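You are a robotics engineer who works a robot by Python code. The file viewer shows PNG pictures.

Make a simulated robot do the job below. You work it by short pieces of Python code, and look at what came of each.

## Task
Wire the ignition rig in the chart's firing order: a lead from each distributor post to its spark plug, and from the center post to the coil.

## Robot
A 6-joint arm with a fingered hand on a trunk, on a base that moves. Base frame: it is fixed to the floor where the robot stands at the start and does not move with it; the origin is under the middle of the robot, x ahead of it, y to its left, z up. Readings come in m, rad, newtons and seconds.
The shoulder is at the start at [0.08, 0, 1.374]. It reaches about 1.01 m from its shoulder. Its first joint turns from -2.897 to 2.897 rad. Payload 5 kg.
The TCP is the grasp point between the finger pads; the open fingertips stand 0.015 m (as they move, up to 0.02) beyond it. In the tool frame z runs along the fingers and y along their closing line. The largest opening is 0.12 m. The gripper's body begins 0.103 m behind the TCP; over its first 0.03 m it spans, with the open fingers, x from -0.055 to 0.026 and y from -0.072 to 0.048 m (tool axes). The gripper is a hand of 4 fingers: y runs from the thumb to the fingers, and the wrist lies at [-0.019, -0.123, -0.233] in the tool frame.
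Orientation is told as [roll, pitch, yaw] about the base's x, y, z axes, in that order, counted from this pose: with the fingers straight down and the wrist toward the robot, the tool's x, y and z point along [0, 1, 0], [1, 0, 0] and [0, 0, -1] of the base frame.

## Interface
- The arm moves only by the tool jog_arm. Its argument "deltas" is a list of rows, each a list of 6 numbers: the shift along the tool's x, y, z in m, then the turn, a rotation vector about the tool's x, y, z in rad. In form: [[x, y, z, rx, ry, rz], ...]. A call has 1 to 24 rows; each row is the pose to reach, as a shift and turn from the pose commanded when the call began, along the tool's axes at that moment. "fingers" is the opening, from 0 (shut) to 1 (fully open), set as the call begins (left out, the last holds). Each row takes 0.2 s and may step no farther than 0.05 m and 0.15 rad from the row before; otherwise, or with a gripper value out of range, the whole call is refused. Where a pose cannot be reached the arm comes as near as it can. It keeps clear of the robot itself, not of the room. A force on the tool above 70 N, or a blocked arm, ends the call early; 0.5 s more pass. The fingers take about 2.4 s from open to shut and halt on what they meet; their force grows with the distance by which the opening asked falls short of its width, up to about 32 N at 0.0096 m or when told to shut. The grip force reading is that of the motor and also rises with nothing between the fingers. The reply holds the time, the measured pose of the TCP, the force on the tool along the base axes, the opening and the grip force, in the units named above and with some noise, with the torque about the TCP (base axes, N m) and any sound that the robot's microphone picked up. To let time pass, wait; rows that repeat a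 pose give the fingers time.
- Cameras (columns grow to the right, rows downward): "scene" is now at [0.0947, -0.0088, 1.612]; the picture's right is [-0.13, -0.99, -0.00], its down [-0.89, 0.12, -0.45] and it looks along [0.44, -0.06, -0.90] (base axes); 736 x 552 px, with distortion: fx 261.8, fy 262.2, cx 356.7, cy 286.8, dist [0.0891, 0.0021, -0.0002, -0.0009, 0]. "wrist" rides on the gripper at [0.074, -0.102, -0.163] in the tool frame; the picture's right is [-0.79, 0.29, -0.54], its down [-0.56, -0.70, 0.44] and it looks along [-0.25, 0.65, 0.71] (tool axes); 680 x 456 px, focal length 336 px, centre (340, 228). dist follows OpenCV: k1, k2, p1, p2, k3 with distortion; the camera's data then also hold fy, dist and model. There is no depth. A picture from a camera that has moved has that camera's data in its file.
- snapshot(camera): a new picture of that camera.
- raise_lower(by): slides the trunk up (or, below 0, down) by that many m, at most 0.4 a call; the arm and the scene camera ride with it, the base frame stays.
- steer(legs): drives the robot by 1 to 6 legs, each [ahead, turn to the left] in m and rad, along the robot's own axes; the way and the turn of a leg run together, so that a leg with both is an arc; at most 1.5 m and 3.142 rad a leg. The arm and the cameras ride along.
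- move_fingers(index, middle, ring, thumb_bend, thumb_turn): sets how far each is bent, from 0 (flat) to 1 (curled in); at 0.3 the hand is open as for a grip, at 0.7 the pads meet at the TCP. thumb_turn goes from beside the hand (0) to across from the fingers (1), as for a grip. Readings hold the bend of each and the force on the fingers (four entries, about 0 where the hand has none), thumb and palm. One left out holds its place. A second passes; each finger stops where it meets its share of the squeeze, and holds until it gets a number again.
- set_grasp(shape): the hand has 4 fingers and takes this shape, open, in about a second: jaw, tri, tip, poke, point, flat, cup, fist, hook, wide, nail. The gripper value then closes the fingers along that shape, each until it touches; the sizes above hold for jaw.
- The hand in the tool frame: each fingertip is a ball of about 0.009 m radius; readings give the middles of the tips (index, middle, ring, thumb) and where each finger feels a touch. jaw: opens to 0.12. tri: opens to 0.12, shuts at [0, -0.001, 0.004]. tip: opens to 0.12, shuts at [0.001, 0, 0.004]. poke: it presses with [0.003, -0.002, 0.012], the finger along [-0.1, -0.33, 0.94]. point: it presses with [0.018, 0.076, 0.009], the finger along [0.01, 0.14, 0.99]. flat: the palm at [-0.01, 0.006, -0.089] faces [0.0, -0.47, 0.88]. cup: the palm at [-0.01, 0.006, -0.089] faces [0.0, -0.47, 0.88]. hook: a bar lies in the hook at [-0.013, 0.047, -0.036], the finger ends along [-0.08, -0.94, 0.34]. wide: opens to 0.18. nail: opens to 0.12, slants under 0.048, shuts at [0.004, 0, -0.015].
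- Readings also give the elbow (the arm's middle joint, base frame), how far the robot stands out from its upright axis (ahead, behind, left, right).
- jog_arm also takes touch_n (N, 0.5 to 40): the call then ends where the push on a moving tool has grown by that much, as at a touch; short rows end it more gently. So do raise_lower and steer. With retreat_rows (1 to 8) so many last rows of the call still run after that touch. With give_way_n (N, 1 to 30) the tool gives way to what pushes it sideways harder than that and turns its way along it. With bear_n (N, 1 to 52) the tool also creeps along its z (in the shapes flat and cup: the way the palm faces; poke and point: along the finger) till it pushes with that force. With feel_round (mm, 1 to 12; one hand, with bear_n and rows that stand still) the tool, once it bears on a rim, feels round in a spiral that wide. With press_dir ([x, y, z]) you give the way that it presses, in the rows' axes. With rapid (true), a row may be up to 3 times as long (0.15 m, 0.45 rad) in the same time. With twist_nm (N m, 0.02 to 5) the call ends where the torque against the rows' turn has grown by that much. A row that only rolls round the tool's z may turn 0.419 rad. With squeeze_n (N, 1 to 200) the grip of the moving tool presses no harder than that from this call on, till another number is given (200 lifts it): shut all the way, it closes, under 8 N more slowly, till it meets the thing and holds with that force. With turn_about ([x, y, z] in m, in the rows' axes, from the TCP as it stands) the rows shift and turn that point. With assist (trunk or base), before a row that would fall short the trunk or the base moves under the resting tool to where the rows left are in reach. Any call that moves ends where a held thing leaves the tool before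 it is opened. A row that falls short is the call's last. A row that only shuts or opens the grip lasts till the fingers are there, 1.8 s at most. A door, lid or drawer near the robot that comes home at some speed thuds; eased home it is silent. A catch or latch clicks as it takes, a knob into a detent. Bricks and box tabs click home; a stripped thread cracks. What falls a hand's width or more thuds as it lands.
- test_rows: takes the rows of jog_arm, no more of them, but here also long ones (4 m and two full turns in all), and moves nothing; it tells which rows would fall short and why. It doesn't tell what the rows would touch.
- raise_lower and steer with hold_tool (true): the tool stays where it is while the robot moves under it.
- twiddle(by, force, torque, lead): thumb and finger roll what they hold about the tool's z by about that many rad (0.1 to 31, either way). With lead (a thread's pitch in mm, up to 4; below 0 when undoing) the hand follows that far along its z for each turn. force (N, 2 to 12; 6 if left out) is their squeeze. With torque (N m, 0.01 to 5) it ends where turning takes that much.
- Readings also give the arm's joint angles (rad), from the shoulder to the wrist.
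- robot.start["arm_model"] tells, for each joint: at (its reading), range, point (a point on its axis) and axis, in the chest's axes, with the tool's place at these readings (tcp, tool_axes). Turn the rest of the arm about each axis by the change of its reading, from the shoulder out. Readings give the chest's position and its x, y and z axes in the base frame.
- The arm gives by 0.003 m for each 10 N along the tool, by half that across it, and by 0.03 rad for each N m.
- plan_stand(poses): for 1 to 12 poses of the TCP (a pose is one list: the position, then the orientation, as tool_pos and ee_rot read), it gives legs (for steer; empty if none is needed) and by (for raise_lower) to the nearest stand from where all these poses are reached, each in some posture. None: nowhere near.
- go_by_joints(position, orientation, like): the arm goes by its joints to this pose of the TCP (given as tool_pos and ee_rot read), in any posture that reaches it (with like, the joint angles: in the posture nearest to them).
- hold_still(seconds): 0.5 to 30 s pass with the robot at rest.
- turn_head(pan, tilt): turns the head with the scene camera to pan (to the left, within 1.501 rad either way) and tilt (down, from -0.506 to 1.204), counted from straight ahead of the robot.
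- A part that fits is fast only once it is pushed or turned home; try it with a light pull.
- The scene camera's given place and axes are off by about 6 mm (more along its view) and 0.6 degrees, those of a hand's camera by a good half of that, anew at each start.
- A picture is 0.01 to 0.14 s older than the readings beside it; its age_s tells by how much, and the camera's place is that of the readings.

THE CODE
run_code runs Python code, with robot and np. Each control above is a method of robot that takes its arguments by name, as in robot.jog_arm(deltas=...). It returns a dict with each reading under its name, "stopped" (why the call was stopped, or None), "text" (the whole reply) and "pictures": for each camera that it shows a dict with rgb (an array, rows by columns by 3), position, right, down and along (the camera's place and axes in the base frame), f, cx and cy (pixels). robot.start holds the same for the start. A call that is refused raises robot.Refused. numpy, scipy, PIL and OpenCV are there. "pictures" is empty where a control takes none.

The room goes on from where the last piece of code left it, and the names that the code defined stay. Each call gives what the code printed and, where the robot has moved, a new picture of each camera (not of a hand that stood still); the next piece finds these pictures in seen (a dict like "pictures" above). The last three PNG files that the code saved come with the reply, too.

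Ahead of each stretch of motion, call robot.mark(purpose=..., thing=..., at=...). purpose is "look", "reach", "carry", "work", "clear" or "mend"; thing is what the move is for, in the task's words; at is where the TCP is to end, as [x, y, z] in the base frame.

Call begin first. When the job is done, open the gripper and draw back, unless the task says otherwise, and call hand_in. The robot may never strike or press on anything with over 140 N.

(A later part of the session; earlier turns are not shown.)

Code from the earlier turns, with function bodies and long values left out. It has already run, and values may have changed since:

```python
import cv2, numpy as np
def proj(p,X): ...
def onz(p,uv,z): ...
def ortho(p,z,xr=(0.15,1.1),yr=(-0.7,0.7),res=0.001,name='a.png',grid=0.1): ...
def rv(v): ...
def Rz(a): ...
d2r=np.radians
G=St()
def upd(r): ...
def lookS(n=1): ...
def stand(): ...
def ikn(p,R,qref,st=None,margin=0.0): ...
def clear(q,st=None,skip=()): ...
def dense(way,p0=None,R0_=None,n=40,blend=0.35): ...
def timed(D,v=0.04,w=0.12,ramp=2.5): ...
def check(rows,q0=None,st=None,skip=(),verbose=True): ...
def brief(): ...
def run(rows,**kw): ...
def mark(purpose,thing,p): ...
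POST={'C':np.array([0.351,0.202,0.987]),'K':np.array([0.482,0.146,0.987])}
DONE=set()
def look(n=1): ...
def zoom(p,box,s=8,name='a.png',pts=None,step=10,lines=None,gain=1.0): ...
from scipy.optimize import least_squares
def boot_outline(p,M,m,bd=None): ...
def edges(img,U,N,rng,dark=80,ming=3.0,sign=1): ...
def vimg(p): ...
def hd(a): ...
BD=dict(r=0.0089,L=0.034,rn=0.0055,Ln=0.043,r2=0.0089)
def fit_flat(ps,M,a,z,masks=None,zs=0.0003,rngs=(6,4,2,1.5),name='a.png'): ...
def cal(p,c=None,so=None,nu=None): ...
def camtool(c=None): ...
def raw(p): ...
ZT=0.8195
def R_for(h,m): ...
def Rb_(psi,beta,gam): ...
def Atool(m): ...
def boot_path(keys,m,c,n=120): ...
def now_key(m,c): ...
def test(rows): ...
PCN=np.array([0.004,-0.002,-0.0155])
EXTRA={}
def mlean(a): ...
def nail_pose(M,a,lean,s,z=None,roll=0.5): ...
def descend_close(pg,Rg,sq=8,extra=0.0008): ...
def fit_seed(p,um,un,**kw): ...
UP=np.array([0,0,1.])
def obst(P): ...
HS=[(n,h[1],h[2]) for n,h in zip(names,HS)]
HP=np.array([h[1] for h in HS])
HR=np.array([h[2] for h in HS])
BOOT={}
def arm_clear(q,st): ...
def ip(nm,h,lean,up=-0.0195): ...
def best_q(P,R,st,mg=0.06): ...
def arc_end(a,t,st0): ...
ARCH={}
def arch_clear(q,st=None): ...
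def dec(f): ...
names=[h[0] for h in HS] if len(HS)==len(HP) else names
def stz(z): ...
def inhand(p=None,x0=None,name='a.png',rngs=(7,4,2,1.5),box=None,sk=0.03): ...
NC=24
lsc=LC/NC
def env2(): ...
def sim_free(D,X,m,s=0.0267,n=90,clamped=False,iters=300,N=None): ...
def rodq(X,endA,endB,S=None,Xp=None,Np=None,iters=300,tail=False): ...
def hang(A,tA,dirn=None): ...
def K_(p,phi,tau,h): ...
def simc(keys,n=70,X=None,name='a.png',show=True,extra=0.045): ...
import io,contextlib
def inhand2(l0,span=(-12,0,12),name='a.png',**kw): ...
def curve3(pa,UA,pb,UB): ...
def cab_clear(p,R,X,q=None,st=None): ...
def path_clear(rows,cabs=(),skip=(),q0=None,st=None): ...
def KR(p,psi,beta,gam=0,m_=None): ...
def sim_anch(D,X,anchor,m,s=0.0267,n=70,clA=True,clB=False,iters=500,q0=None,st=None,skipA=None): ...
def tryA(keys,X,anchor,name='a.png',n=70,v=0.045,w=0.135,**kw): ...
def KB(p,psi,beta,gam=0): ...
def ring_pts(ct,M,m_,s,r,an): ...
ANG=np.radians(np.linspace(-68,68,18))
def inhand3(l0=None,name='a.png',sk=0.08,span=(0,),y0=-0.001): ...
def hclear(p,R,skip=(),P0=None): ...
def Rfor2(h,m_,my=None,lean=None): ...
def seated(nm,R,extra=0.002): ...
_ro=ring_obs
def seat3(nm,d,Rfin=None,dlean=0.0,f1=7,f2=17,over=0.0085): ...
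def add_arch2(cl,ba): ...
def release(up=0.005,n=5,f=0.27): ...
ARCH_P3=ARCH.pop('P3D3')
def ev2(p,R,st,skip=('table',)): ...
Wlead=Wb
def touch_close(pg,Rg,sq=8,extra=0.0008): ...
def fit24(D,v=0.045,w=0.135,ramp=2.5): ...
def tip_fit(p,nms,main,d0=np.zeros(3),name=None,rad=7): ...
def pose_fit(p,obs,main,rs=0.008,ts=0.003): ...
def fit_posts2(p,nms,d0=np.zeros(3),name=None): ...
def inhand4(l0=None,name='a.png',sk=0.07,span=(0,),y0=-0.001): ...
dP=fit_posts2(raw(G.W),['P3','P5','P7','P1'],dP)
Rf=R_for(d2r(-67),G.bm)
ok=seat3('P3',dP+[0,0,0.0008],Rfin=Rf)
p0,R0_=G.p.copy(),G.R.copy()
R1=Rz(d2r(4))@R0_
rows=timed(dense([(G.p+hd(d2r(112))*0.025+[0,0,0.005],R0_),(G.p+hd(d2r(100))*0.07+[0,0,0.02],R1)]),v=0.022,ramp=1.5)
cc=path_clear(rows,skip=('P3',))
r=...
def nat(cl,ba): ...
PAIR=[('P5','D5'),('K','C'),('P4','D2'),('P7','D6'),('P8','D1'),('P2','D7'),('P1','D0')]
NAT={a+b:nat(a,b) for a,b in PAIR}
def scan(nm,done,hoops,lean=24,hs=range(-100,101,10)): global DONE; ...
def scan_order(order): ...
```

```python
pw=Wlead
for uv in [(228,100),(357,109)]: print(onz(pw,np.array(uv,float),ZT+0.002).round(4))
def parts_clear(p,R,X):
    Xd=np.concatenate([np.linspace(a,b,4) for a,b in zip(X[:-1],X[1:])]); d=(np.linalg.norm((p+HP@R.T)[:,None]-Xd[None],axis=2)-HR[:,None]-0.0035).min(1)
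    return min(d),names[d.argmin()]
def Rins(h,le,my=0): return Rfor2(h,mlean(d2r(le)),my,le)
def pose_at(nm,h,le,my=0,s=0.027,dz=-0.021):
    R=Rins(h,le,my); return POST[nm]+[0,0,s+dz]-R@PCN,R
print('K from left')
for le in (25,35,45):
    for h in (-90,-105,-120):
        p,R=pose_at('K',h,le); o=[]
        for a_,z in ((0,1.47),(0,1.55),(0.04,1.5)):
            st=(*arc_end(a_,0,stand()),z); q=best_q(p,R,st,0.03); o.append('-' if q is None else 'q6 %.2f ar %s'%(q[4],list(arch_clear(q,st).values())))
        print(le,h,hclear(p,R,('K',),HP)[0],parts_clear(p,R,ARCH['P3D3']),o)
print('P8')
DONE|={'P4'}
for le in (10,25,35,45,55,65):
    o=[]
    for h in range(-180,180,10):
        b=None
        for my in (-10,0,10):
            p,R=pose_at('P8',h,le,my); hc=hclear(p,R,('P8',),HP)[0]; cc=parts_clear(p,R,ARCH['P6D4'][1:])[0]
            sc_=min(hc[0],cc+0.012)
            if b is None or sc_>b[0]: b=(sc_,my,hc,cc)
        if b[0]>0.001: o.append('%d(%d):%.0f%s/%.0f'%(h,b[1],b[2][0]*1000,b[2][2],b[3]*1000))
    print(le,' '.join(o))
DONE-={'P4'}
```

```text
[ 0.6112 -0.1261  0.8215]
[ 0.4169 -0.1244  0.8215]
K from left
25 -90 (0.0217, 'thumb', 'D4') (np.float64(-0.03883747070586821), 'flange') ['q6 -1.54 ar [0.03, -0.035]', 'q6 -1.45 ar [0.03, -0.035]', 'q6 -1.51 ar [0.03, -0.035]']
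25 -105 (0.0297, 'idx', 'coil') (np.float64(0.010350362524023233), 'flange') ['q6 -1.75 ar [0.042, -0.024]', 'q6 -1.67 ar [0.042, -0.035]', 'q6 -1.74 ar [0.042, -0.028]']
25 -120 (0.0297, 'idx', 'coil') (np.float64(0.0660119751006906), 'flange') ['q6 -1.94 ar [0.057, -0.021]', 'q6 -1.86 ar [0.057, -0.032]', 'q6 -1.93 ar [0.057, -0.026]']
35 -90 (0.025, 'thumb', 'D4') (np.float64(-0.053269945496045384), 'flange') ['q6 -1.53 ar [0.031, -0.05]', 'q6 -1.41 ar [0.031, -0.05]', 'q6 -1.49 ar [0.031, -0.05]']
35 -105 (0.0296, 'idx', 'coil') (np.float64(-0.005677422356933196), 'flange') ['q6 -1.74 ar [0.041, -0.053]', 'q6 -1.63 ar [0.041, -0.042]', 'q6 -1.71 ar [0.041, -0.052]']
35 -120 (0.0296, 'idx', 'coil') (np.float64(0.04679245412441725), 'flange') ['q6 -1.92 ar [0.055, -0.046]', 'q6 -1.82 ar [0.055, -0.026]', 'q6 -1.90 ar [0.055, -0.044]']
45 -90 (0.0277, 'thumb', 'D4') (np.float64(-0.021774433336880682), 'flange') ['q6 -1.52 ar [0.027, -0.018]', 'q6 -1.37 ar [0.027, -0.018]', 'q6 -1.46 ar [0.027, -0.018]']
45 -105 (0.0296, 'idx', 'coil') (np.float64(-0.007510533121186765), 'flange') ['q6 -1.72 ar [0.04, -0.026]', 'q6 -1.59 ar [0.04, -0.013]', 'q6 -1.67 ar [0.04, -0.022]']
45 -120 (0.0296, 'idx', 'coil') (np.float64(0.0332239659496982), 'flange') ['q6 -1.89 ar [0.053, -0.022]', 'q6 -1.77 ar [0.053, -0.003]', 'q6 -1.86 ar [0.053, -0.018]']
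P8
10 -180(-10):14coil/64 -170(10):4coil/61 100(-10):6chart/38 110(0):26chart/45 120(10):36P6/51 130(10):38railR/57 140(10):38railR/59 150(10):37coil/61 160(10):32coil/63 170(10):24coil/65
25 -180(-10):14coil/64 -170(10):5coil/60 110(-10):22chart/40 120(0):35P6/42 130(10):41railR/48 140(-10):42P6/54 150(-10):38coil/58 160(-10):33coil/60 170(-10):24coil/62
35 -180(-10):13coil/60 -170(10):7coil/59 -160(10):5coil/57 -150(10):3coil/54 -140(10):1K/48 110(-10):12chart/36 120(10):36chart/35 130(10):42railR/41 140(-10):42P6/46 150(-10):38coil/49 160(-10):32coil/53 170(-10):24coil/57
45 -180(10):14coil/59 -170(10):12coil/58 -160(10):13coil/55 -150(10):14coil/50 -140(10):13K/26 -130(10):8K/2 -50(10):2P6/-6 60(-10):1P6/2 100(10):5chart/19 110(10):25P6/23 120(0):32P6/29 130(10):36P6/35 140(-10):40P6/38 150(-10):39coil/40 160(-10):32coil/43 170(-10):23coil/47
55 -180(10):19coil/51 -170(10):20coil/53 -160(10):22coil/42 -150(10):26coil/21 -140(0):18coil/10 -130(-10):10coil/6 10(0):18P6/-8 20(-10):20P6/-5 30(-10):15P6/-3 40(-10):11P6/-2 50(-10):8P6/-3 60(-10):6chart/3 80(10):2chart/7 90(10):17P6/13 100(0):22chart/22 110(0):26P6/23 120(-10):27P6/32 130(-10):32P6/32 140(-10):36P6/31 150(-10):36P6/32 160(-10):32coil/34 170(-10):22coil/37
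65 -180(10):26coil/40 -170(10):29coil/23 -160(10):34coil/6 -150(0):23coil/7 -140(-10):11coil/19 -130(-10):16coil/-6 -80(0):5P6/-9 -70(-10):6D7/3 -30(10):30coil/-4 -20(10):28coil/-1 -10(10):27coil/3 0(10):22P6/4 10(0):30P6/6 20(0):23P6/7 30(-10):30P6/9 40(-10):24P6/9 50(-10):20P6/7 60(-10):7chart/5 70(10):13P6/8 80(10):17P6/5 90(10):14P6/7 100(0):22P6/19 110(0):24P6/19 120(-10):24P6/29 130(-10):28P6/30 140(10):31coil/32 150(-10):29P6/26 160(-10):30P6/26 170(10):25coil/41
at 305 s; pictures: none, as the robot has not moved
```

```python
for f in [dec]:
    pass
for f in [look,lookS,stand,stz,run,mark,dense,timed,fit24,check,test,path_clear,nail_pose,descend_close,touch_close,seat3,release,boot_path,now_key,KB,K_,KR,Rb_,Atool,mlean,ip,pose_at,Rins,Rfor2,R_for,seated]:
    try:
        print('#####',f.__name__); r_=dec(f)
        if r_: print(r_)
    except Exception as e: print('ERR',e)
```

```text
ace(0,1,n)); yield lerp(cur,A,t); goto 950; L978:; out=(out+=[]); L1056:; t=next(np.linspace(0,1,(n//2))); yield lerp(lerp(A,K[i],t),lerp(K[i],B,t),t); goto 1056; L1124:; out=(out+=[]); cur=B; goto 408; L1148:; return out; w=G.p
##### timed
(D,v,w,ramp) L54:; a=next(zip(D[:-1],D[1:]))#0; b=#1; yield max((np.linalg.norm((b[0]-a[0]))/v),(np.linalg.norm(logR((a[1].T@b[1])))/w)); goto 54; L294:; ds=([0]+[]); s=np.cumsum(ds); L=s[-1]; rp=min(ramp,max(np.sqrt((L*ramp)),1e-06)); N=max(1,int(np.ceil((L+rp)))); tt=np.linspace(0,N,400); vel=np.minimum(1,((np.minimum(tt,(N-tt))/min(rp,(N/2)))+1e-06)); c=np.cumsum(vel); c=(((c-c[0])/(c[-1]-c[0]))*L); out=[]; L820:; k=next(range(1,(N+1))); x=np.interp(k,tt,c); i=min(max(np.searchsorted(s,x),1),(len(s)-1)); if FALSE (s[i]==s[(i-1)]) goto 1012; goto 1082; L1012:; L1082:; t=min(1,((x-s[(i-1)])/(s[i]-s[(i-1)]))); b=D[i]; a=D[(i-1)]; out.append([((a[0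]*(1-t))+(b[0]*t)),(a[1]@rv((logR((a[1].T@b[1]))*t)))]); goto 820; L1278:; out[-1]=D[-1]; return out; b=?; a=?
##### fit24
(D,v,w,ramp) L48:; k=next(np.linspace(1,1.1,6)); L64:; rp=next([ramp,2.0,1.6]); rows=timed(D,v=min(0.0495,(v*k)),w=min(0.149,(w*k)),ramp=rp); if TRUE (len(rows)<=24) goto 176; goto 64; L176:; return rows; L188:; goto 48; L196:; return rows
##### check
(rows,q0,st,skip,verbose) if NOT_NONE q0 goto 40; goto 42; L40:; L42:; q=q0; worst=(9,); mj=9; step=0; qs=[]; L82:; i=next(enumerate(rows))#0; p=#1#0; R=#1; qn=ikn(p,R,q,st); if NOT_NONE qn goto 200; if FALSE verbose goto 196; print('row',i,'of',len(rows),'unreachable',p,'last q',q); L196:; return None; L200:; step=max(step,np.abs((qn-q)).max()); q=qn; qs.append(q); if FALSE (i>1) goto 476; goto 478; L476:; L478:; mj=mj; c=clear(q,st,skip); if TRUE (c[0]<worst[0]) goto 532; goto 82; L532:; worst=(c+[i]); goto 82; L546:; min(mj,(q-QR[[:,0]]).min(),(QR[[:,1]]-q).min()); if FALSE verbose goto 660; print('rows',len(rows),'clear',worst,('joint margin %.2f'%mj),('max step %.2f'%step),'end q',q.round(2)); L660:; return dict(q=q,clear=worst,mj=mj,step=step,qs=qs)
##### test
(rows) t=robot.test_rows(deltas=rel(rows[:24],G.p,G.R))['text'].split('\n')[0]; print(t); return t.startswith('every')
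##### path_clear
(rows,cabs,skip,q0,st) cc=check(rows,q0=q0,st=st,skip=skip); if TRUE cc goto 38; return None; L38:; L120:; nm=next((list(cabs)+list(ARCH.items())))#0; X=#1; L172:; p=next(zip(rows,cc['qs']))#0#0; R=#1; q=#1; yield cab_clear(p,R,X,q,st); goto 172; L218:; o=[]; L284:; x=next(o); yield x[0]; goto 284; L302:; i=int(np.argmin([])); L382:; x=next(o); yield x[2]; goto 382; L400:; j=int(np.argmin([])); print('  ',nm,'hand',o[i][:2],i,'arm',o[j][2],j); goto 120; L486:; return cc; q=?; R=?; p=?
##### nail_pose
(M,a,lean,s,z,roll) R=(rv((hd(a)*d2r(roll)))@R_pick(a,d2r(lean))); c=(M-(hd(a)*s)); if NOT_NONE z goto 164; goto 166; L164:; L166:; c[2]=z; return [(c-(R@PCN)),R]
##### descend_close
(pg,Rg,sq,extra) p0=G.p.copy(); top=(pg+(0, 0, 0.005)); h=max((p0[2]-top[2]),0.002); L238:; k=next(range(1,7)); yield [(top-[0,0,(0.0013*k)]),Rg]; goto 238; L272:; rows=(timed(dense([[(top+[0,0,min(0.014,(h*0.6))]),Rg],[top,Rg]]),v=0.005,w=0.04,ramp=0.8)+[]); r=run(rows,touch_n=2.5); tw=(G.p+(G.tips[[0,3]]@G.R.T)); print('tips over table',(tw[[:,2]]-ZT).round(4),r['finger forces']); if FALSE ((tw[[:,2]].mean()-ZT)>0.0145) goto 618; print('stopped high'); return False; L618:; r=run(([[(G.p-[0,0,extra]),G.R]]*5),fingers=0.0,squeeze_n=sq); print('ff',r['finger forces'],'tips over table',((G.p+(G.tips[[0,3]]@G.R.T))[[:,2]]-ZT).round(4)); return True; k=?
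##### touch_close
(pg,Rg,sq,extra) rows=timed(dense([[(pg+(0, 0, 0.005)),Rg]]),v=0.008,w=0.07,ramp=1.0); L96:; k=next(range(1,7)); yield [(pg+[0,0,(0.005-(0.0013*k))]),Rg]; goto 96; L136:; rows=(rows+=[]); r=run(rows,touch_n=2.5); tw=(G.p+(G.tips[[0,3]]@G.R.T)); print('tips over table',(tw[[:,2]]-ZT).round(4)); if FALSE ((tw[[:,2]].mean()-ZT)>0.0145) goto 474; print('stopped high'); return False; L474:; r=run(([[(G.p-[0,0,extra]),G.R]]*5),fingers=0.0,squeeze_n=sq); print('ff',r['finger forces']); return True; k=?
##### seat3
(nm,d,Rfin,dlean,f1,f2,over) m_=G.bm.copy(); M=G.bM.copy(); s=G.ih[2]; if FALSE dlean goto 290; Q=rv(np.array([0,-d2r(dlean),0])); pc_=(M-(m_*s)); m_=(Q@m_); M=(pc_+(m_*s)); L290:; if NOT_NONE Rfin goto 356; Rfin=G.R.copy(); L356:; T=(POST[nm]+d); R0=G.R.copy(); p0=G.p.copy(); Mw0=(p0+(R0@M)); mw=(Rfin@m_); tilt=np.degrees(np.arccos(-mw[2])); ang=np.linalg.norm(logR((R0.T@Rfin))); print('mouth-post',(Mw0-T).round(4),('tilt %.1f turn %.1f'%[tilt,np.degrees(ang)])); mark('work',('lead onto '+NAME[nm]),((T-(Rfin@M))-(0, 0, 0.02))); M1=(T+(0, 0, 0.007)); n=max(2,int(np.ceil(max((np.linalg.norm((M1-Mw0))/0.005),(ang/0.05))))); rows=[]; L1112:; k=next(range(1,(n+1))); t=(k/n); tl=min(1,(t*1.35)); R=(R0@rv((logR((R0.T@Rfin))*tl))); Mw=np.r_[[(Mw0+((M1-Mw0)*tl))[:2],(Mw0[2]+((M1[2]-Mw0[2])*t))]]; rows.append([(Mw-(R@M)),R]); goto 1112; L1392:; if FALSE (tilt<10) goto 1422; goto 1428; L1422:; L1428:; dep=((0.006, 0.009, 0.012)+(0.006, 0.008, 0.01, 0.0115, 0.013)); p1=rows[-1][0]; L1486:; x=next(seat_rows(T,M1,mw,s,dep,d0=0.005,d1=dep[-1])); rows.append([(p1+x),Rfin]); goto 1486; L1540:; r=run(rows,touch_n=f1); got=((G.p+(G.R@(M-(m_*s))))-(T+[0,0,s])); print('pinch rel',got.round(4),'F',G.F.round(1)); if FALSE r['stopped'] goto 1820; if FALSE (got[2]>-0.007) goto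 1820; return False; L1820:; p1=G.p.copy(); R1=G.R.copy(); if TRUE r['stopped'] goto 1972; goto 1982; L1972:; L1982:; rest=(dep[-1]--got[2]); if FALSE r['stopped'] goto 2048; STORE_SLICE; L2048:; L2120:; k=next(np.arange(0.002,(rest+over),0.0018)); yield [(p1-[0,0,k]),R1]; goto 2120; L2150:; r=run([],touch_n=f2); got=((G.p+(G.R@(M-(m_*s))))-(T+[0,0,s])); print('pinch rel',got.round(4),r.get('heard'),r['finger forces']); return ('snap' in str(r.get('heard'))); k=p1
##### release
(up,n,f) R0_=G.R.copy(); p0=G.p.copy(); r=run(([[(p0+[0,0,(up*0.6)]),R0_]]+([[(p0+[0,0,up]),R0_]]*(n-1))),fingers=f); look(1); return r
##### boot_path
(keys,m,c,n) L46:; k=next(keys); yield np.r_[[k[0],k[1:]]]; goto 46; L110:; K=np.array([],float); L250:; x=next(np.diff(K,axis=0)); yield max((np.linalg.norm(x[:3])/0.04),(np.linalg.norm(x[3:])/0.12),0.001); goto 250; L426:; d=np.r_[[0,np.cumsum([])]]; X=PchipInterpolator(d,K)(np.linspace(0,d[-1],n)); A=Atool(m); out=[]; L562:; x=next(X); R=(Rb_(*x[3:],**)@A.T); out.append([(x[:3]-(R@c)),R]); goto 562; L672:; return out; k=?
##### now_key
(m,c) return ([(G.p+(G.R@c))]+tuple(ang_of(G.R,m)))
##### KB
(p,psi,beta,gam) return [np.array(p,float),d2r(psi),d2r(beta),d2r(gam)]
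##### K_
(p,phi,tau,h) return [np.array(p,float),d2r((phi+180)),d2r((90-tau)),d2r((h-phi))]
##### KR
(p,psi,beta,gam,m_) if NOT_NONE m_ goto 108; goto 110; L108:; L110:; R=(Atool@None(m).T); return [(np.array(p,float)-(R@PCN)),R]
##### Rb_
(psi,beta,gam) m=((hd(psi)*np.cos(beta))+np.array([0,0,-np.sin(beta)])); f0=((-hd(psi)*np.sin(beta))+np.array([0,0,-np.cos(beta)])); f=(rv((-m*gam))@f0); return np.array([m,f,np.cross(f,m)]).T
##### Atool
(m) m=(m/np.linalg.norm(m)); f=(np.array((0, 0, 1.0))-(m*m[2])); f=(f/=np.linalg.norm(f)); return np.array([m,f,np.cross(f,m)]).T
##### mlean
(a) return np.array([np.cos(a),0,np.sin(a)])
##### ip
(nm,h,lean,up) m=mlean(d2r(lean)); return ins_pose(nm,d2r(h),up,(PCN+(m*0.027)),m)
##### pose_at
(nm,h,le,my,s,dz) R=Rins(h,le,my); return [((POST[nm]+[0,0,(s+dz)])-(R@PCN)),R]
##### Rins
(h,le,my) return Rfor2(h,mlean(d2r(le)),my,le)
##### Rfor2
(h,m_,my,lean) if NOT_NONE lean goto 64; goto 84; L64:; L84:; l=d2r(lean); if NOT_NONE my goto 138; goto 158; L138:; L158:; y=d2r(my); return R_for(d2r(h),np.array([(np.cos(l)*np.cos(y)),np.sin(y),(np.sin(l)*np.cos(y))]))
##### R_for
(h,m) m=(m/np.linalg.norm(m)); f=(np.array((0, 0, 1.0))-(m*m[2])); f=(f/=np.linalg.norm(f)); A=np.array([m,f,np.cross(m,f)]).T; dn=np.array((0, 0, -1.0)); B=np.array([dn,hd(h),np.cross(dn,hd(h))]).T; return (B@A.T)
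##### seated
(nm,R,extra) pc_=(G.bM-(G.bm*G.ih[2])); return [((POST[nm]+[0,0,((G.ih[2]-0.0195)-extra)])-(R@pc_)),R]
at 305 s; pictures: none, as the robot has not moved
```

```python
for f in [look,lookS,stand,stz,run,mark,dense,upd,brief,ikn,best_q,ev2,hclear,cab_clear,obst,clear,arm_clear,arc_end,add_arch2,nat]:
    try:
        print('#####',f.__name__); r_=dec(f)
        if r_: print(r_)
    except Exception as e: print('ERR',e)
```

```text
##### look
(n) ims=[]; L28:; i=next(range(n)); setW(robot.snapshot(camera='wrist')['pictures']['wrist']); ims.append(G.W['rgb'].astype(float)); goto 28; L212:; G.W['rgb']=np.mean(ims,0).round().astype('u1'); return G.W
##### lookS
(n) ims=[]; L28:; i=next(range(n)); r=robot.snapshot(camera='scene'); P=toT(r['pictures']['scene']); ims.append(P['rgb'].astype(float)); goto 28; L186:; P['rgb']=np.mean(ims,0).round().astype('u1'); G.S=P; return P
##### stand
() return [G.cp[0],G.cp[1],np.arctan2(G.cR[(1, 0)],G.cR[(0, 0)]),G.cp[2]]
##### stz
(z) s=stand(); return [s[0],s[1],s[2],z]
##### run
(rows) n=int(np.ceil((len(rows)/24))); m=int(np.ceil((len(rows)/n))); L214:; i=next(range(0,len(rows),m)); r=upd(robot.jog_arm(*(),**map('deltas',rel(rows[i:(i+m)],G.p,G.R))+*kw)); if TRUE r['stopped'] goto 396; goto 214; L396:; goto 404; L400:; L404:; brief(); return r
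##### mark
(purpose,thing,p) L66:; x=next(T2B(p)); yield round(float(x),3); goto 66; L118:; robot.mark(purpose=purpose,thing=thing,at=[]); return None; x=?
##### dense
(way,p0,R0_,n,blend) if NOT_NONE p0 goto 40; goto 90; L40:; L90:; L106:; w=next(way); yield np.array(w[0],float); goto 106; L174:; ps=([np.array(p0,float)]+[]); if NOT_NONE R0_ goto 224; goto 226; L224:; L226:; Rs=[R0_]; L234:; w=next(way); if NOT_NONE w[1] goto 282; goto 290; L282:; L290:; None(Rs[-1]); goto 234; L304:; lerp=fn{(A,B,t) return [((A[0]*(1-t))+(B[0]*t)),(A[1]@rv((logR((A[1].T@B[1]))*t)))]}; K=list(zip(ps,Rs)); out=[]; cur=K[0]; L408:; i=next(range(1,len(K))); if TRUE (i==(len(K)-1)) goto 464; if FALSE (blend==0) goto 580; L464:; L522:; t=next(np.linspace(0,1,n)); yield lerp(cur,K[i],t); goto 522; L554:; out=(out+=[]); cur=K[i]; goto 408; L580:; l0=(np.linalg.norm((K[i][0]-K[(i-1)][0]))+1e-06); l1=(np.linalg.norm((K[(i+1)][0]-K[i][0]))+1e-06); b=(blend*min(l0,l1)); A=lerp(K[(i-1)],K[i],(1-(b/l0))); B=lerp(K[i],K[(i+1)],(b/l1)); L950:; t=next(np.linspace(0,1,n)); yield lerp(cur,A,t); goto 950; L978:; out=(out+=[]); L1056:; t=next(np.linspace(0,1,(n//2))); yield lerp(lerp(A,K[i],t),lerp(K[i],B,t),t); goto 1056; L1124:; out=(out+=[]); cur=B; goto 408; L1148:; return out; w=G.p
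##### upd
(r) G.r=r; G.q=np.array(r['joint angles'])[JI]; G.cp=B2T(r['chest position']); G.cR=(RTb.T@np.array(r['chest axes']).T); G.p=B2T(r['tool_pos']); G.R=(RTb.T@rpy2R(r['ee_rot'])); G.F=B2T(r['wrist_force']); G.tips=np.array(r['fingertips']); if TRUE r.get('pictures') goto 558; r.get('pictures'); L558:; pics=map(); L592:; k=next(pics.items())#0; v=#1; P=toT(v); P['tips']=G.tips; P['t']=r['t']; if FALSE (k=='wrist') goto 1012; G.W=P; if NONE CAM_R goto 876; G.R=(Rc(P)@CAM_R.T); G.p=(P['position']-(G.R@CAM_P)); L876:; P['tp']=G.p.copy(); P['tR']=G.R.copy(); goto 592; L1012:; G.S=P; goto 592; L1038:; return r
##### brief
() r=G.r; L192:; k=next(r); if TRUE ('sound' in k) goto 238; if TRUE ('heard' in k) goto 238; if TRUE ('touch' in k) goto 238; goto 192; L238:; MAP_ADD; goto 192; L252:; k=it; 't'(r['t']); return None; k=None
##### ikn
(p,R,qref,st,margin) if TRUE st goto 40; L40:; st=stand(); yield margin; s=ik_all(*to_chest(np.array(p,float),R,st),**); if TRUE s goto 152; return None; L152:; return min(s,key=fn{(q) return np.abs((q-qref)).sum()})
##### best_q
(P,R,st,mg) yield mg; L58:; q=next(ik_all(*to_chest(P,R,st),**)); if TRUE (abs(q[0])<2.2) goto 104; goto 58; L104:; if TRUE (q[2]>0.35) goto 126; goto 58; L126:; if TRUE (q[4]<0) goto 148; goto 58; L148:; yield q; goto 58; L156:; Q=[]; if FALSE Q goto 188; return Q[0]; L188:; return None; q=?
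##### ev2
(p,R,st,skip) q=best_q(p,R,st,0.03); if NOT_NONE q goto 36; return '-'; L36:; return ('q2 %.2f q3 %.2f q6 %.2f q7 %.2f c %s ar %s'%[q[1],q[2],q[4],q[5],clear(q,st,skip),list(arch_clear(q,st).values())])
##### hclear
(p,R,skip,P0) if NOT_NONE P0 goto 28; goto 30; L28:; L30:; P=(hand_now()+(P0@R.T)); o=[]; L116:; k=next(obst(P).items())#0; d=#1; if FALSE (k in skip) goto 140; goto 116; L140:; d=(d-HR); i=d.argmin(); o.append([round(float(d[i]),4),names[i],k]); goto 116; L286:; return sorted(o)[:2]
##### cab_clear
(p,R,X,q,st) L80:; a=next(zip(X[:-1],X[1:]))#0; b=#1; yield np.linspace(a,b,5); goto 80; L138:; Xd=np.concatenate([]); d=((np.linalg.norm(((p+(HP@R.T))[[:,None]]-Xd[None]),axis=2)-HR[[:,None]])-0.0035); i=d.min(1).argmin(); o=[round(float(d.min()),4),names[i]]; if NONE q goto 842; pts=fkT(q,st)[2]; t=np.linspace(0,1,7)[[:,None]]; P=((pts[2]*(1-t))+(pts[4]*t)); o.append(round(float((np.linalg.norm((P[[:,None]]-Xd[None]),axis=2)-np.array((0.065, 0.055, 0.05, 0.05, 0.05, 0.055, 0.06))[[:,None]]).min()),3)); L842:; return o; b=?; a=?
##### obst
(P) o=map(('table', 'table2', 'wall', 'chart', 'foot', 'board', 'cap', 'coil', 'can', 'railL', 'railR'):box_d(P,[0.492,-0.055,(ZT-0.03)],(0.35, 0.635, 0.03)),box_d(P,[0.492,1.3,(ZT-0.03)],(0.35, 0.6, 0.03)),(0.885-P[[:,0]]),box_d(P,(0.497, -0.325, 0.952),(0.008, 0.215, 0.153),Ry(np.arctan2(0.147,0.265))),box_d(P,[0.52,-0.325,ZT],(0.1, 0.215, 0.004)),box_d(P,[(RP['u0']+0.01),RP['v0'],(ZT+0.004)],(0.168, 0.228, 0.005)),cyl_d(P,POST['C'],0.066,ZT,(RP['zd']-0.033)),cyl_d(P,POST['K'],0.028,ZT,(POST['K'][2]-0.034)),(seg_d(P,(0.245, 0.209, 0.88),(0.27, 0.209, 0.88))-0.024),box_d(P,[RP['u0'],(RP['v0']+RP['hw']),(ZT+0.02)],(0.137, 0.018, 0.02)),box_d(P,[RP['u0'],(RP['v0']-RP['hw']),(ZT+0.02)],(0.137, 0.018, 0.02))); L718:; k=next(POST.items())#0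; c=#1; if FALSE (k in DONE) goto 880; o[k]=np.minimum(cyl_d(P,c,0.009,ZT,(c[2]+0.014)),(seg_d(P,c,(c+(0, 0, 0.035)))-0.005)); goto 718; L880:; o[k]=np.minimum(np.minimum(cyl_d(P,c,0.0033,ZT,c[2]),cyl_d(P,c,0.0058,ZT,(c[2]-0.009))),cyl_d(P,c,0.009,ZT,(c[2]-0.019))); goto 718; L1098:; L1142:; k=next(EXTRA.items())#0; a_=#1#0; b_=#1; r_=#2; o[k]=(seg_d(P,a_,b_)-r_); goto 1142; L1198:; return o
##### clear
(q,st,skip) p=fkT(q,st)#0; R=#1; pts=#2; L52:; h=next(HS); yield h[0]; goto 52; L70:; N=[]; L100:; h=next(HS); yield (p+(R@np.array(h[1]))); goto 100; L168:; P=[]; L198:; h=next(HS); yield h[2]; goto 198; L216:; rad=[]; L270:; t=next(np.linspace(0,1,6)); N.append('fore'); P.append(((pts[2]*(1-t))+(pts[4]*t))); rad.append((0.075-(0.02*t))); goto 270; L430:; L438:; t=next((0.5, 0.7, 0.85)); N.append('upper'); P.append(((pts[1]*(1-t))+(pts[2]*t))); rad.append(0.07); goto 438; L586:; P=np.array(P); rad=np.array(rad); best=(9, '', ''); L728:; k=next(obst(P).items())#0; d=#1; if FALSE (k in skip) goto 752; goto 728; L752:; d=(d-rad); i=d.argmin(); if TRUE (d[i]<best[0]) goto 816; goto 728; L816:; best=[round(float(d[i]),3),N[i],k]; goto 728; L876:; return best; h=?
##### arm_clear
(q,st) p=fkT(q,st)#0; R=#1; pts=#2; t=np.linspace(0,1,7)[[:,None]]; P=((pts[2]*(1-t))+(pts[4]*t)); rad=np.array((0.065, 0.055, 0.05, 0.05, 0.05, 0.055, 0.06)); d=np.minimum.reduce([box_d(P,(0.497, -0.325, 0.952),(0.008, 0.215, 0.153),CHR),cyl_d(P,POST['C'],0.06,ZT,1.03),cyl_d(P,POST['K'],0.03,ZT,1.01),box_d(P,[0.492,-0.055,ZT],(0.35, 0.635, 0.02)),box_d(P,[0.35,0.209,ZT],(0.14, 0.18, 0.12))]); return (d-rad).min()
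##### arc_end
(a,t,st0) x=st0[:3]#0; y=#1; h=#2; if FALSE (abs(t)>1e-06) goto 162; goto 168; L162:; L168:; dx=[a,0]#0; dy=#1; return [((x+(dx*np.cos(h)))-(dy*np.sin(h))),((y+(dx*np.sin(h)))+(dy*np.cos(h))),(h+t)]
##### add_arch2
(cl,ba) A=(POST[cl]+(0, 0, 0.023)); B=(POST[ba]+(0, 0, 0.023)); t=np.linspace(0,1,(NC+1))[[:,None]]; X=((((((1-t)**3)*A)+(((3*t)*((1-t)**2))*(A+(0, 0, 0.25))))+((((3*t)*t)*(1-t))*(B+(0, 0, 0.2))))+((t**3)*B)); ARCH[(cl+ba)]=rodq(X,[A,UP],[B,None],iters=3000)[0]; return ARCH[(cl+ba)]
##### nat
(cl,ba) A=(POST[cl]+(0, 0, 0.023)); B=(POST[ba]+(0, 0, 0.023)); t=np.linspace(0,1,(NC+1))[[:,None]]; X=((((((1-t)**3)*A)+(((3*t)*((1-t)**2))*(A+(0, 0, 0.25))))+((((3*t)*t)*(1-t))*(B+(0, 0, 0.2))))+((t**3)*B)); return rodq(X,[A,UP],[B,None],iters=3000)[0]
at 305 s; pictures: none, as the robot has not moved
```

```python
for f in [fit_flat,fit_seed,inhand4,inhand3,fit_posts2,pose_fit,tryA,sim_anch,simc,sim_free,hang,scan,curve3]:
    try:
        print('#####',f.__name__); r_=dec(f)
        if r_: print(r_)
    except Exception as e: print('ERR',e)
```

```text
12:; rng=next((3.5, 2.5, 2)); U=f(x)#0; N=#1; E=edges(img,U,N,min(rng,2),80)#0; ok=#1; ok=(ok&=mk(U)); L1250:; k=next(range(2)); yield x[(6+k)]; yield x[5]; yield mk; yield rng; yield ring_obs(*[ct]+*pose(x),**); goto 1250; L1330:; RO=[]; res=fn{(y) o=[(((f(y)[0]-E)*N).sum(1)[ok]/0.4)]; L104:; k=next(enumerate(RO))#0; Er=#1#0; Nr=#1; okr=#2; yield y[(6+k)]; yield y[5]; yield ANG; o.append((((proj(ct,ring_pts(*[ct]+*pose(y),**))-Er)*Nr).sum(1)[okr]/0.35)); goto 104; L302:; return np.concatenate((o+[((y-x0)/sig)]))}; s=least_squares(res,x,loss='soft_l1',x_scale=sig); x=s.x; goto 1112; L1420:; sd=np.sqrt(np.diag(np.linalg.inv((s.jac.T@s.jac)))); M=pose(x)#0; m_=#1; G.bM=M; G.bm=m_; G.ih=np.r_[[x[0],0,x[2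],x[3],0,x[5]]]; L2030:; r_=next(RO); yield int(r_[2].sum()); goto 2030; L2096:; print(('in hand: lean %.1f m_y %.1f s %.4f off %.4f y %.4f r %.4f rings %.4f %.4f'%[np.degrees(x[0]),np.degrees(x[1])]+*x[2:]),'sd',np.degrees(sd[:2]).round(1),'n',ok.sum(),[],('rms %.2f'%(np.sqrt((s.fun[:-8]**2).mean())*0.4)),'M',M.round(4)); if FALSE name goto 2554; L2346:; r_=next(RO); yield r_[0][r_[2]]; goto 2346; L2378:; L2430:; s_=next([0,x[6],x[7]]); yield proj(ct,ring_pts(ct,M,m_,s_,x[5],np.linspace(-1.5,1.5,20))); goto 2430; L2538:; zoom(ct,(270, 240, 390, 330),7,name,pts=np.concatenate(([E[ok]]+[])),lines=[],gain=1.8); L2554:; return [M,m_]; PUSH_EXC_INFO; WITH_EXCEPT_START; if TRUE 5 goto 2578
##### fit_posts2
(p,nms,d0,name) L54:; k=next(POST.items())#0; v=#1; MAP_ADD; goto 54; L100:; v.copy(); keep=k; k=it; v=map(); d=np.array(d0,float); L186:; it=next(range(3)); L204:; k=next(POST); POST[k]=(keep[k]+d); goto 204; L242:; BEFORE_WITH; f_=contextlib.redirect_stdout(io.StringIO()); if FALSE (it==2) goto 354; goto 356; L354:; L356:; if FALSE (it==0) goto 372; goto 374; L372:; L374:; dd=p(nms); None(None); L398:; d=(d+dd); goto 186; L412:; L428:; k=next(POST); POST[k]=keep[k]; goto 428; L460:; print('posts',(d*1000).round(1),f_.getvalue().strip()); return d; v=it
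##### pose_fit
(p,obs,main,rs,ts) ks=list(obs); L82:; k=next(ks); yield (POST[k]-(0, 0, 0.002)); goto 82; L120:; X=np.array([]); L182:; k=next(ks); yield obs[k]; goto 182; L200:; U=np.array([],float); o=POST[main]; L290:; k=next(ks); if FALSE (k==main) goto 310; goto 328; L310:; if FALSE (k=='K') goto 326; goto 328; L326:; L328:; yield 1.6666666666666667; goto 290; L334:; k=it; cw=p['position']; f=fn{(x) Y=((((X-o)@rv(x[3:]).T)+o)+x[:3]); return np.r_[[((proj(p,Y)-U)*w).ravel(),(x[:3]/ts),(x[3:]/rs)]]}; s=least_squares(f,np.zeros(6),x_scale=(([0.001]*3)+([0.005]*3))); sd=np.sqrt(np.diag(np.linalg.inv((s.jac.T@s.jac)))); print('shift',(s.x[:3]*1000).round(1),'sd',(sd[:3]*1000).round(1),'rot',np.degrees(s.x[3:]).round(2),'res',(s.fun[:-6].reshape(-1,2)/w).round(1).tolist()); return s.x[:3]; k=None
##### tryA
(keys,X,anchor,name,n,v,w) D=boot_path(keys,m,c,n=400); rows=timed(D,v=v,w=w); cc=check(rows,q0=kw.get('q0'),st=kw.get('st')); if FALSE cc goto 514; Q=np.array(cc['qs']); print(('q2 min %.2f q6 min %.2f q7'%[Q[[:,1]].min(),Q[[:,4]].min()]),Q[[:,5]].min().round(2),Q[[:,5]].max().round(2),'arch',min(fn{(.0) L12:; q=next(.0); yield min(arch_clear(q,kw.get('st')).values()); min(arch_clear(q,kw.get('st')).values()); goto 12; L126:; return None}(Q))); L514:; o_=sim_anch(*[D,X,anchor,m],**map('n',n)+*kw); L584:; o=next((o_[::7]+[o_[-1]])); print((o[2]+(o[3]@PCN)).round(3),('dist %.3f'%np.linalg.norm((o[0][0]-o[0][-1]))),'dir',o[5].round(2),('mom %.1f F %.0f'%[o[4],o[6]])); goto 584; L838:; L924:; i=next([((n*3)//10),(n//2),((n*13)//20),((n*4)//5),(n-1)]); yield o_[i]; goto 924; L942:; draw3([],name); return [o_,rows]; i=?
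##### sim_anch
(D,X,anchor,m,s,n,clA,clB,iters,q0,st,skipA) out=[]; E=env2(); A=(POST[anchor]+(0, 0, 0.023)); E=E[(np.linalg.norm((E[[:,:3]]-A),axis=1)>0.03)]; neck=(PCN-(m*(0.0425-s))); L222:; x=next((0.002, 0.009, 0.016, 0.021)); yield np.r_[[(PCN+(m*x)),0.0088]]; goto 222; L294:; BS=np.array([]); L422:; a=next(zip(D[:-1],D[1:]))#0; b=#1; yield max(np.linalg.norm((b[0]-a[0])),(0.12*np.linalg.norm(logR((a[1].T@b[1]))))); goto 422; L658:; sd=np.r_[[0,np.cumsum([])]]; if NOT_NONE q0 goto 722; goto 724; L722:; L724:; q=q0; L882:; i=next(np.minimum(np.searchsorted(sd,np.linspace(0,sd[-1],n)),(len(D)-1))); p=D[i]#0; R=#1; qn=ikn(p,R,q,st); if NOT_NONE qn goto 944; goto 946; L944:; L946:; q=qn; pts=fkT(q,st)[2]; t=np.linspace(0,0.9,10)[[:,None]]; S=np.r_[[np.c_[[(p+(HP@R.T)),HR]],np.c_[[(p+(BS[[:,:3]]@R.T)),BS[[:,3]]]],np.c_[[((pts[2]*(1-t))+(pts[4]*t)),np.full(10,0.048)]],E]]; B=(p+(R@neck)); X=(X+((np.linspace(0,1,len(X))[[:,None]]**2)*(B-X[-1]))); if FALSE clA goto 1548; goto 1550; L1548:; L1550:; if FALSE clB goto 1580; goto 1582; L1580:; L1582:; X=X(A)#0; N=#1; fa=#2; fb=#3; d=((R.T@(X[-2]-X[-1]))/lsc); mom=-np.cross((-m*(0.0425-s)),(R.T@fb))[1]; if FALSE clB goto 1850; mom=(mom+=((-2/lsc)*np.cross(-m,d)[1])); L1850:; out.append([X,S,p,R,mom,d,np.linalg.norm(fb)]); goto 882; L1962:; return out; x=it
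##### simc
(keys,n,X,name,show,extra) D=boot_path(keys,m,c,n=400); rows=timed(D,v=0.045,w=0.13); cc=check(rows); if FALSE cc goto 212; print('q6',np.array(cc['qs'])[[:,4]].round(2)); L212:; L270:; z=next(np.linspace(0,extra,30)); yield [(D[-1][0]-[0,0,z]),D[-1][1]]; goto 270; L322:; D=(D+[]); A=(D[0][0]+(D[0][1]@(PCN-(m*0.016)))); tA=(-D[0][1]@m); if NOT_NONE X goto 492; X=rodq(hang(A,tA),[A,tA],None,tail=True,iters=3000)[0]; L492:; o_=sim_free(D,X,m,n=n,iters=600,clamped=True); L556:; o=next((o_[::5]+[o_[-1]])); X=o[0]; d=(X[-1]-X[NC]); e=(X[NC]-X[0]); print(o[2].round(3),'neck',X[NC].round(3),('cable hd %.0f r %.3f'%[np.degrees(np.arctan2(e[1],e[0])),np.linalg.norm(e[:2])]),('boot hd %.0f slope %.0f'%[np.degrees(np.arctan2(d[1],d[0])),np.degrees(np.arcsin((-d[2]/0.0426)))])); goto 556; L1100:; L1186:; i=next([(n//5),((2*n)//5),((3*n)//5),((4*n)//5),(n-1)]); yield o_[i]; goto 1186; L1206:; draw2([],name); return [o_,rows]; z=?
##### sim_free
(D,X,m,s,n,clamped,iters,N) out=[]; E=env2(); neck=(PCN-(m*(0.0425-s))); L100:; x=next((0.002, 0.009, 0.016, 0.021)); yield np.r_[[(PCN+(m*x)),0.0088]]; goto 100; L170:; BS=np.array([]); L298:; a=next(zip(D[:-1],D[1:]))#0; b=#1; yield max(np.linalg.norm((b[0]-a[0])),(0.1*np.linalg.norm(logR((a[1].T@b[1]))))); goto 298; L532:; sd=np.r_[[0,np.cumsum([])]]; L714:; i=next(np.minimum(np.searchsorted(sd,np.linspace(0,sd[-1],n)),(len(D)-1))); p=D[i]#0; R=#1; S=np.r_[[np.c_[[(p+(HP@R.T)),HR]],np.c_[[(p+(BS[[:,:3]]@R.T)),BS[[:,3]]]],E]]; A=(p+(R@neck)); Xp=X; X=(X+(np.linspace(1,0,len(X))[[:,None]]*(A-X[0]))); if FALSE clamped goto 1132; goto 1134; L1132:; L1134:; X=None(X)#0; N=#1; fa=#2; _=#3; mom=np.cross((-m*(0.0425-s)),((R.T@fa)*EI))[1]; out.append([X,S,p,R,-mom]); goto 714; L1318:; return out; x=?
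##### hang
(A,tA,dirn) if NOT_NONE dirn goto 56; goto 76; L56:; L76:; hdir=hd(dirn); hdir=(hdir/np.linalg.norm(hdir)); a0=np.arcsin(tA[2]); s=((np.arange((NC+2))+0.5)/NC); a=(-1.5+((a0+1.5)*np.exp((-s*3)))); L=np.r_[[np.full(NC,lsc),0.02125,0.02125]]; return np.r_[[[A],(A+np.cumsum((((np.cos(a)[[:,None]]*hdir)+(np.sin(a)[[:,None]]*UP))*L[[:,None]]),0))]]
##### scan
(nm,done,hoops,lean,hs) keep=DONE; DONE=set(done); o=[]; L44:; h=next(hs); p=ip(nm,h,lean,-0.021)#0; R=#1; hc=hclear(p,R,skip=[nm],P0=HP)[0][0]; L178:; k=next(hoops.items())#0; X=#1; yield [cab_clear(p,R,X[1:-1])[0],k]; goto 178; L232:; cc=min([]); if TRUE (hc>-0.0035) goto 268; goto 44; L268:; if FALSE (cc[0]<0.005) goto 348; goto 350; L348:; L350:; None('%d:%.0f/%.0f%s'); goto 44; L370:; DONE=keep; print(nm,' '.join(o)); return None; X=?; k=?
##### curve3
(pa,UA,pb,UB) UB=np.array(UB,float); L132:; a=next(zip(UB[:-1],UB[1:]))#0; b=#1; yield np.linspace(a,b,40); goto 132; L190:; B=np.concatenate([]); out=[]; L218:; uv=next(UA); t=np.arange(0.08,1.3,0.001); P=(pa['position']+(t[[:,None]]*ray1(pa,uv))); ok=(((P-pb['position'])@pb['along'])>0.03); P=P[ok]; e=np.linalg.norm((proj(pb,P)[[:,None]]-B[None]),axis=2).min(1); out.append(np.r_[[P[e.argmin()],e.min()]]); goto 218; L630:; return np.array(out); b=?; a=?
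at 305 s; pictures: none, as the robot has not moved
```

```python
from PIL import Image
S=lookS(2); W=look(2)
Image.fromarray(S['rgb']).resize((1472,1104),Image.LANCZOS).save('a.png')
Image.fromarray(W['rgb']).resize((1360,912),Image.LANCZOS).save('b.png')
print(stand(),G.p,G.q); print(BOOT); print(POST); print(DONE,ARCH.keys(),PAIR,NAT.keys(),EXTRA.keys())
print(PCN,NC,lsc,names,HS)
dec(zoom); dec(fit_flat); dec(ortho); dec(cal); dec(raw)
```

```text
(np.float64(-0.02988281906785714), np.float64(0.09551914532991652), np.float64(0.4984011054742868), np.float64(1.4733)) [0.3071 0.4241 0.9399] [-0.932  0.131  1.428 -1.281 -1.841  0.248]
{'L3': (array([0.6723, 0.1161, 0.8307]), np.float64(1.7023873696819132)), 'L4': (array([0.6282, 0.0455, 0.8311]), np.float64(1.71021959627849)), 'L5f': (array([ 0.7962, -0.0211,  0.8283]), np.float64(0.1009055090016121)), 'L5n': (array([ 0.3162, -0.0679,  0.8283]), np.float64(-3.0357033061678464)), 'L1': (array([ 0.7855, -0.1214,  0.8283]), np.float64(1.488718612345538)), 'L2': (array([ 0.7412, -0.1051,  0.8284]), np.float64(1.5282691816239558)), 'L7': (array([ 0.1755, -0.5935,  0.8276]), np.float64(3.153655858051861)), 'L8': (array([ 0.2523, -0.6293,  0.8266]), np.float64(3.1693791201135175)), 'L9': (array([ 0.3462, -0.659 ,  0.8254]), np.float64(3.1461155290516074))}
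{'C': array([0.3427, 0.208 , 0.9915]), 'K': array([0.4812, 0.1537, 0.9805]), 'D0': array([0.297, 0.208, 0.985]), 'D1': array([0.3104, 0.2403, 0.985 ]), 'D2': array([0.3427, 0.2537, 0.985 ]), 'D3': array([0.3751, 0.2403, 0.985 ]), 'D4': array([0.3885, 0.208 , 0.985 ]), 'D5': array([0.3751, 0.1756, 0.985 ]), 'D6': array([0.3428, 0.1622, 0.985 ]), 'D7': array([0.3104, 0.1756, 0.985 ]), 'P1': array([0.2378, 0.3664, 0.9083]), 'P2': array([0.2375, 0.0511, 0.9083]), 'P3': array([0.3078, 0.3664, 0.9083]), 'P4': array([0.3075, 0.051 , 0.9083]), 'P5': array([0.3778, 0.3663, 0.9083]), 'P6': array([0.3775, 0.0509, 0.9083]), 'P7': array([0.4477, 0.3663, 0.9083]), 'P8': array([0.4474, 0.0509, 0.9083])}
{'D4', 'P6', 'D3', 'P3'} dict_keys(['P6D4', 'P3D3']) [('P5', 'D5'), ('K', 'C'), ('P4', 'D2'), ('P7', 'D6'), ('P8', 'D1'), ('P2', 'D7'), ('P1', 'D0')] dict_keys(['P5D5', 'KC', 'P4D2', 'P7D6', 'P8D1', 'P2D7', 'P1D0']) dict_keys([])
[ 0.004  -0.002  -0.0155] 24 0.016333333333333335 ['idx', 'idx', 'idx', 'idx', 'idx', 'idx', 'idx', 'idx', 'idx', 'idx', 'thumb', 'thumb', 'thumb', 'thumb', 'thumb', 'thumb', 'thumb', 'thumb', 'thumb', 'thumb', 'mid', 'mid', 'mid', 'mid', 'mid', 'mid', 'mid', 'ring', 'ring', 'ring', 'ring', 'ring', 'ring', 'ring', 'palm', 'palm', 'palm', 'palm', 'palm', 'palm', 'palm', 'palm', 'flange', 'flange', 'flange', 'flange', 'flange', 'cam', 'cam', 'cam', 'cam', 'cam'] [('idx', (np.float64(0.005), np.float64(0.012), np.float64(-0.0145)), np.float64(0.009)), ('idx', (np.float64(0.006), np.float64(0.018), np.float64(-0.018333333333333333)), np.float64(0.0095)), ('idx', (np.float64(0.007), np.float64(0.024), np.float64(-0.022166666666666668)), np.float64(0.01)), ('idx', (np.float64(0.008), np.float64(0.03), np.float64(-0.026)), np.float64(0.0105)), ('idx', (np.float64(0.009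), np.float64(0.034333333333333334), np.float64(-0.034666666666666665)), np.float64(0.010666666666666666)), ('idx', (np.float64(0.01), np.float64(0.03866666666666666), np.float64(-0.043333333333333335)), np.float64(0.010833333333333334)), ('idx', (np.float64(0.011), np.float64(0.043), np.float64(-0.052)), np.float64(0.011)), ('idx', (np.float64(0.012666666666666666), np.float64(0.04066666666666666), np.float64(-0.063)), np.float64(0.011666666666666665)), ('idx', (np.float64(0.014333333333333333), np.float64(0.03833333333333333), np.float64(-0.07400000000000001)), np.float64(0.012333333333333333)), ('idx', (np.float64(0.016), np.float64(0.036), np.float64(-0.085)), np.float64(0.013)), ('thumb', (np.float64(0.003), np.float64(-0.018), np.float64(-0.0165)), np.float64(0.0105)), ('thumb', (np.float64(0.003), np.float64(-0.025333333333333333), np.float64(-0.020999999999999998)), np.float64(0.011000000000000001)), ('thumb', (np.float64(0.003), np.float64(-0.03266666666666666), np.float64(-0.0255)), np.float64(0.0115)), ('thumb', (np.float64(0.003), np.float64(-0.04), np.float64(-0.03)), np.float64(0.012)), ('thumb', (np.float64(0.0033333333333333335), np.float64(-0.043333333333333335), np.float64(-0.041666666666666664)), np.float64(0.013333333333333334)), ('thumb', (np.float64(0.0036666666666666666), np.float64(-0.04666666666666667), np.float64(-0.05333333333333333)), np.float64(0.014666666666666666)), ('thumb', (np.float64(0.004), np.float64(-0.05), np.float64(-0.065)), np.float64(0.016)), ('thumb', (np.float64(0.004), np.float64(-0.045000000000000005), np.float64(-0.08)), np.float64(0.017333333333333333)), ('thumb', (np.float64(0.004), np.float64(-0.04000000000000001), np.float64(-0.095)), np.float64(0.018666666666666668)), ('thumb', (np.float64(0.004), np.float64(-0.035), np.float64(-0.11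)), np.float64(0.02)), ('mid', (np.float64(-0.012), np.float64(-0.003), np.float64(-0.068)), np.float64(0.009)), ('mid', (np.float64(-0.012), np.float64(-0.0015), np.float64(-0.0575)), np.float64(0.00975)), ('mid', (np.float64(-0.012), np.float64(0.0), np.float64(-0.047)), np.float64(0.0105)), ('mid', (np.float64(-0.012), np.float64(0.015), np.float64(-0.045)), np.float64(0.01075)), ('mid', (np.float64(-0.012), np.float64(0.03), np.float64(-0.043)), np.float64(0.011)), ('mid', (np.float64(-0.011), np.float64(0.033), np.float64(-0.064)), np.float64(0.0115)), ('mid', (np.float64(-0.01), np.float64(0.036), np.float64(-0.085)), np.float64(0.012)), ('ring', (np.float64(-0.033), np.float64(-0.005), np.float64(-0.077)), np.float64(0.009)), ('ring', (np.float64(-0.0335), np.float64(-0.0025), np.float64(-0.0655)), np.float64(0.00975)), ('ring', (np.float64(-0.034), np.float64(0.0), np.float64(-0.054)), np.float64(0.0105)), ('ring', (np.float64(-0.034), np.float64(0.014), np.float64(-0.051000000000000004)), np.float64(0.01075)), ('ring', (np.float64(-0.034), np.float64(0.028), np.float64(-0.048)), np.float64(0.011)), ('ring', (np.float64(-0.035), np.float64(0.031), np.float64(-0.068)), np.float64(0.0115)), ('ring', (np.float64(-0.036), np.float64(0.034), np.float64(-0.088)), np.float64(0.012)), ('palm', (np.float64(0.008), np.float64(0.02), np.float64(-0.098)), np.float64(0.019)), ('palm', (np.float64(0.006666666666666667), np.float64(0.003333333333333334), np.float64(-0.107)), np.float64(0.02)), ('palm', (np.float64(0.005333333333333334), np.float64(-0.013333333333333332), np.float64(-0.116)), np.float64(0.020999999999999998)), ('palm', (np.float64(0.004), np.float64(-0.03), np.float64(-0.125)), np.float64(0.022)), ('palm', (np.float64(-0.038), np.float64(0.02), np.float64(-0.098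)), np.float64(0.02)), ('palm', (np.float64(-0.03733333333333333), np.float64(0.003333333333333334), np.float64(-0.107)), np.float64(0.021333333333333333)), ('palm', (np.float64(-0.03666666666666667), np.float64(-0.013333333333333332), np.float64(-0.116)), np.float64(0.02266666666666667)), ('palm', (np.float64(-0.036), np.float64(-0.03), np.float64(-0.125)), np.float64(0.024)), ('flange', (np.float64(-0.019505488342033632), np.float64(-0.05670005472566557), np.float64(-0.14514621890266238)), np.float64(0.035)), ('flange', (np.float64(-0.019505488342033632), np.float64(-0.07475405472566557), np.float64(-0.16910421890266236)), np.float64(0.04)), ('flange', (np.float64(-0.019505488342033632), np.float64(-0.09280805472566557), np.float64(-0.19306221890266237)), np.float64(0.045)), ('flange', (np.float64(-0.019505488342033632), np.float64(-0.10785305472566557), np.float64(-0.21302721890266235)), np.float64(0.0525)), ('flange', (np.float64(-0.019505488342033632), np.float64(-0.12289805472566558), np.float64(-0.23299221890266236)), np.float64(0.06)), ('cam', (np.float64(0.077), np.float64(-0.108), np.float64(-0.17)), np.float64(0.017)), ('cam', (np.float64(0.06275), np.float64(-0.101), np.float64(-0.17)), np.float64(0.014750000000000001)), ('cam', (np.float64(0.0485), np.float64(-0.094), np.float64(-0.17)), np.float64(0.0125)), ('cam', (np.float64(0.03425), np.float64(-0.087), np.float64(-0.17)), np.float64(0.01025)), ('cam', (np.float64(0.02), np.float64(-0.08), np.float64(-0.17)), np.float64(0.008))]
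at 305 s; pictures: a.png, b.png
```

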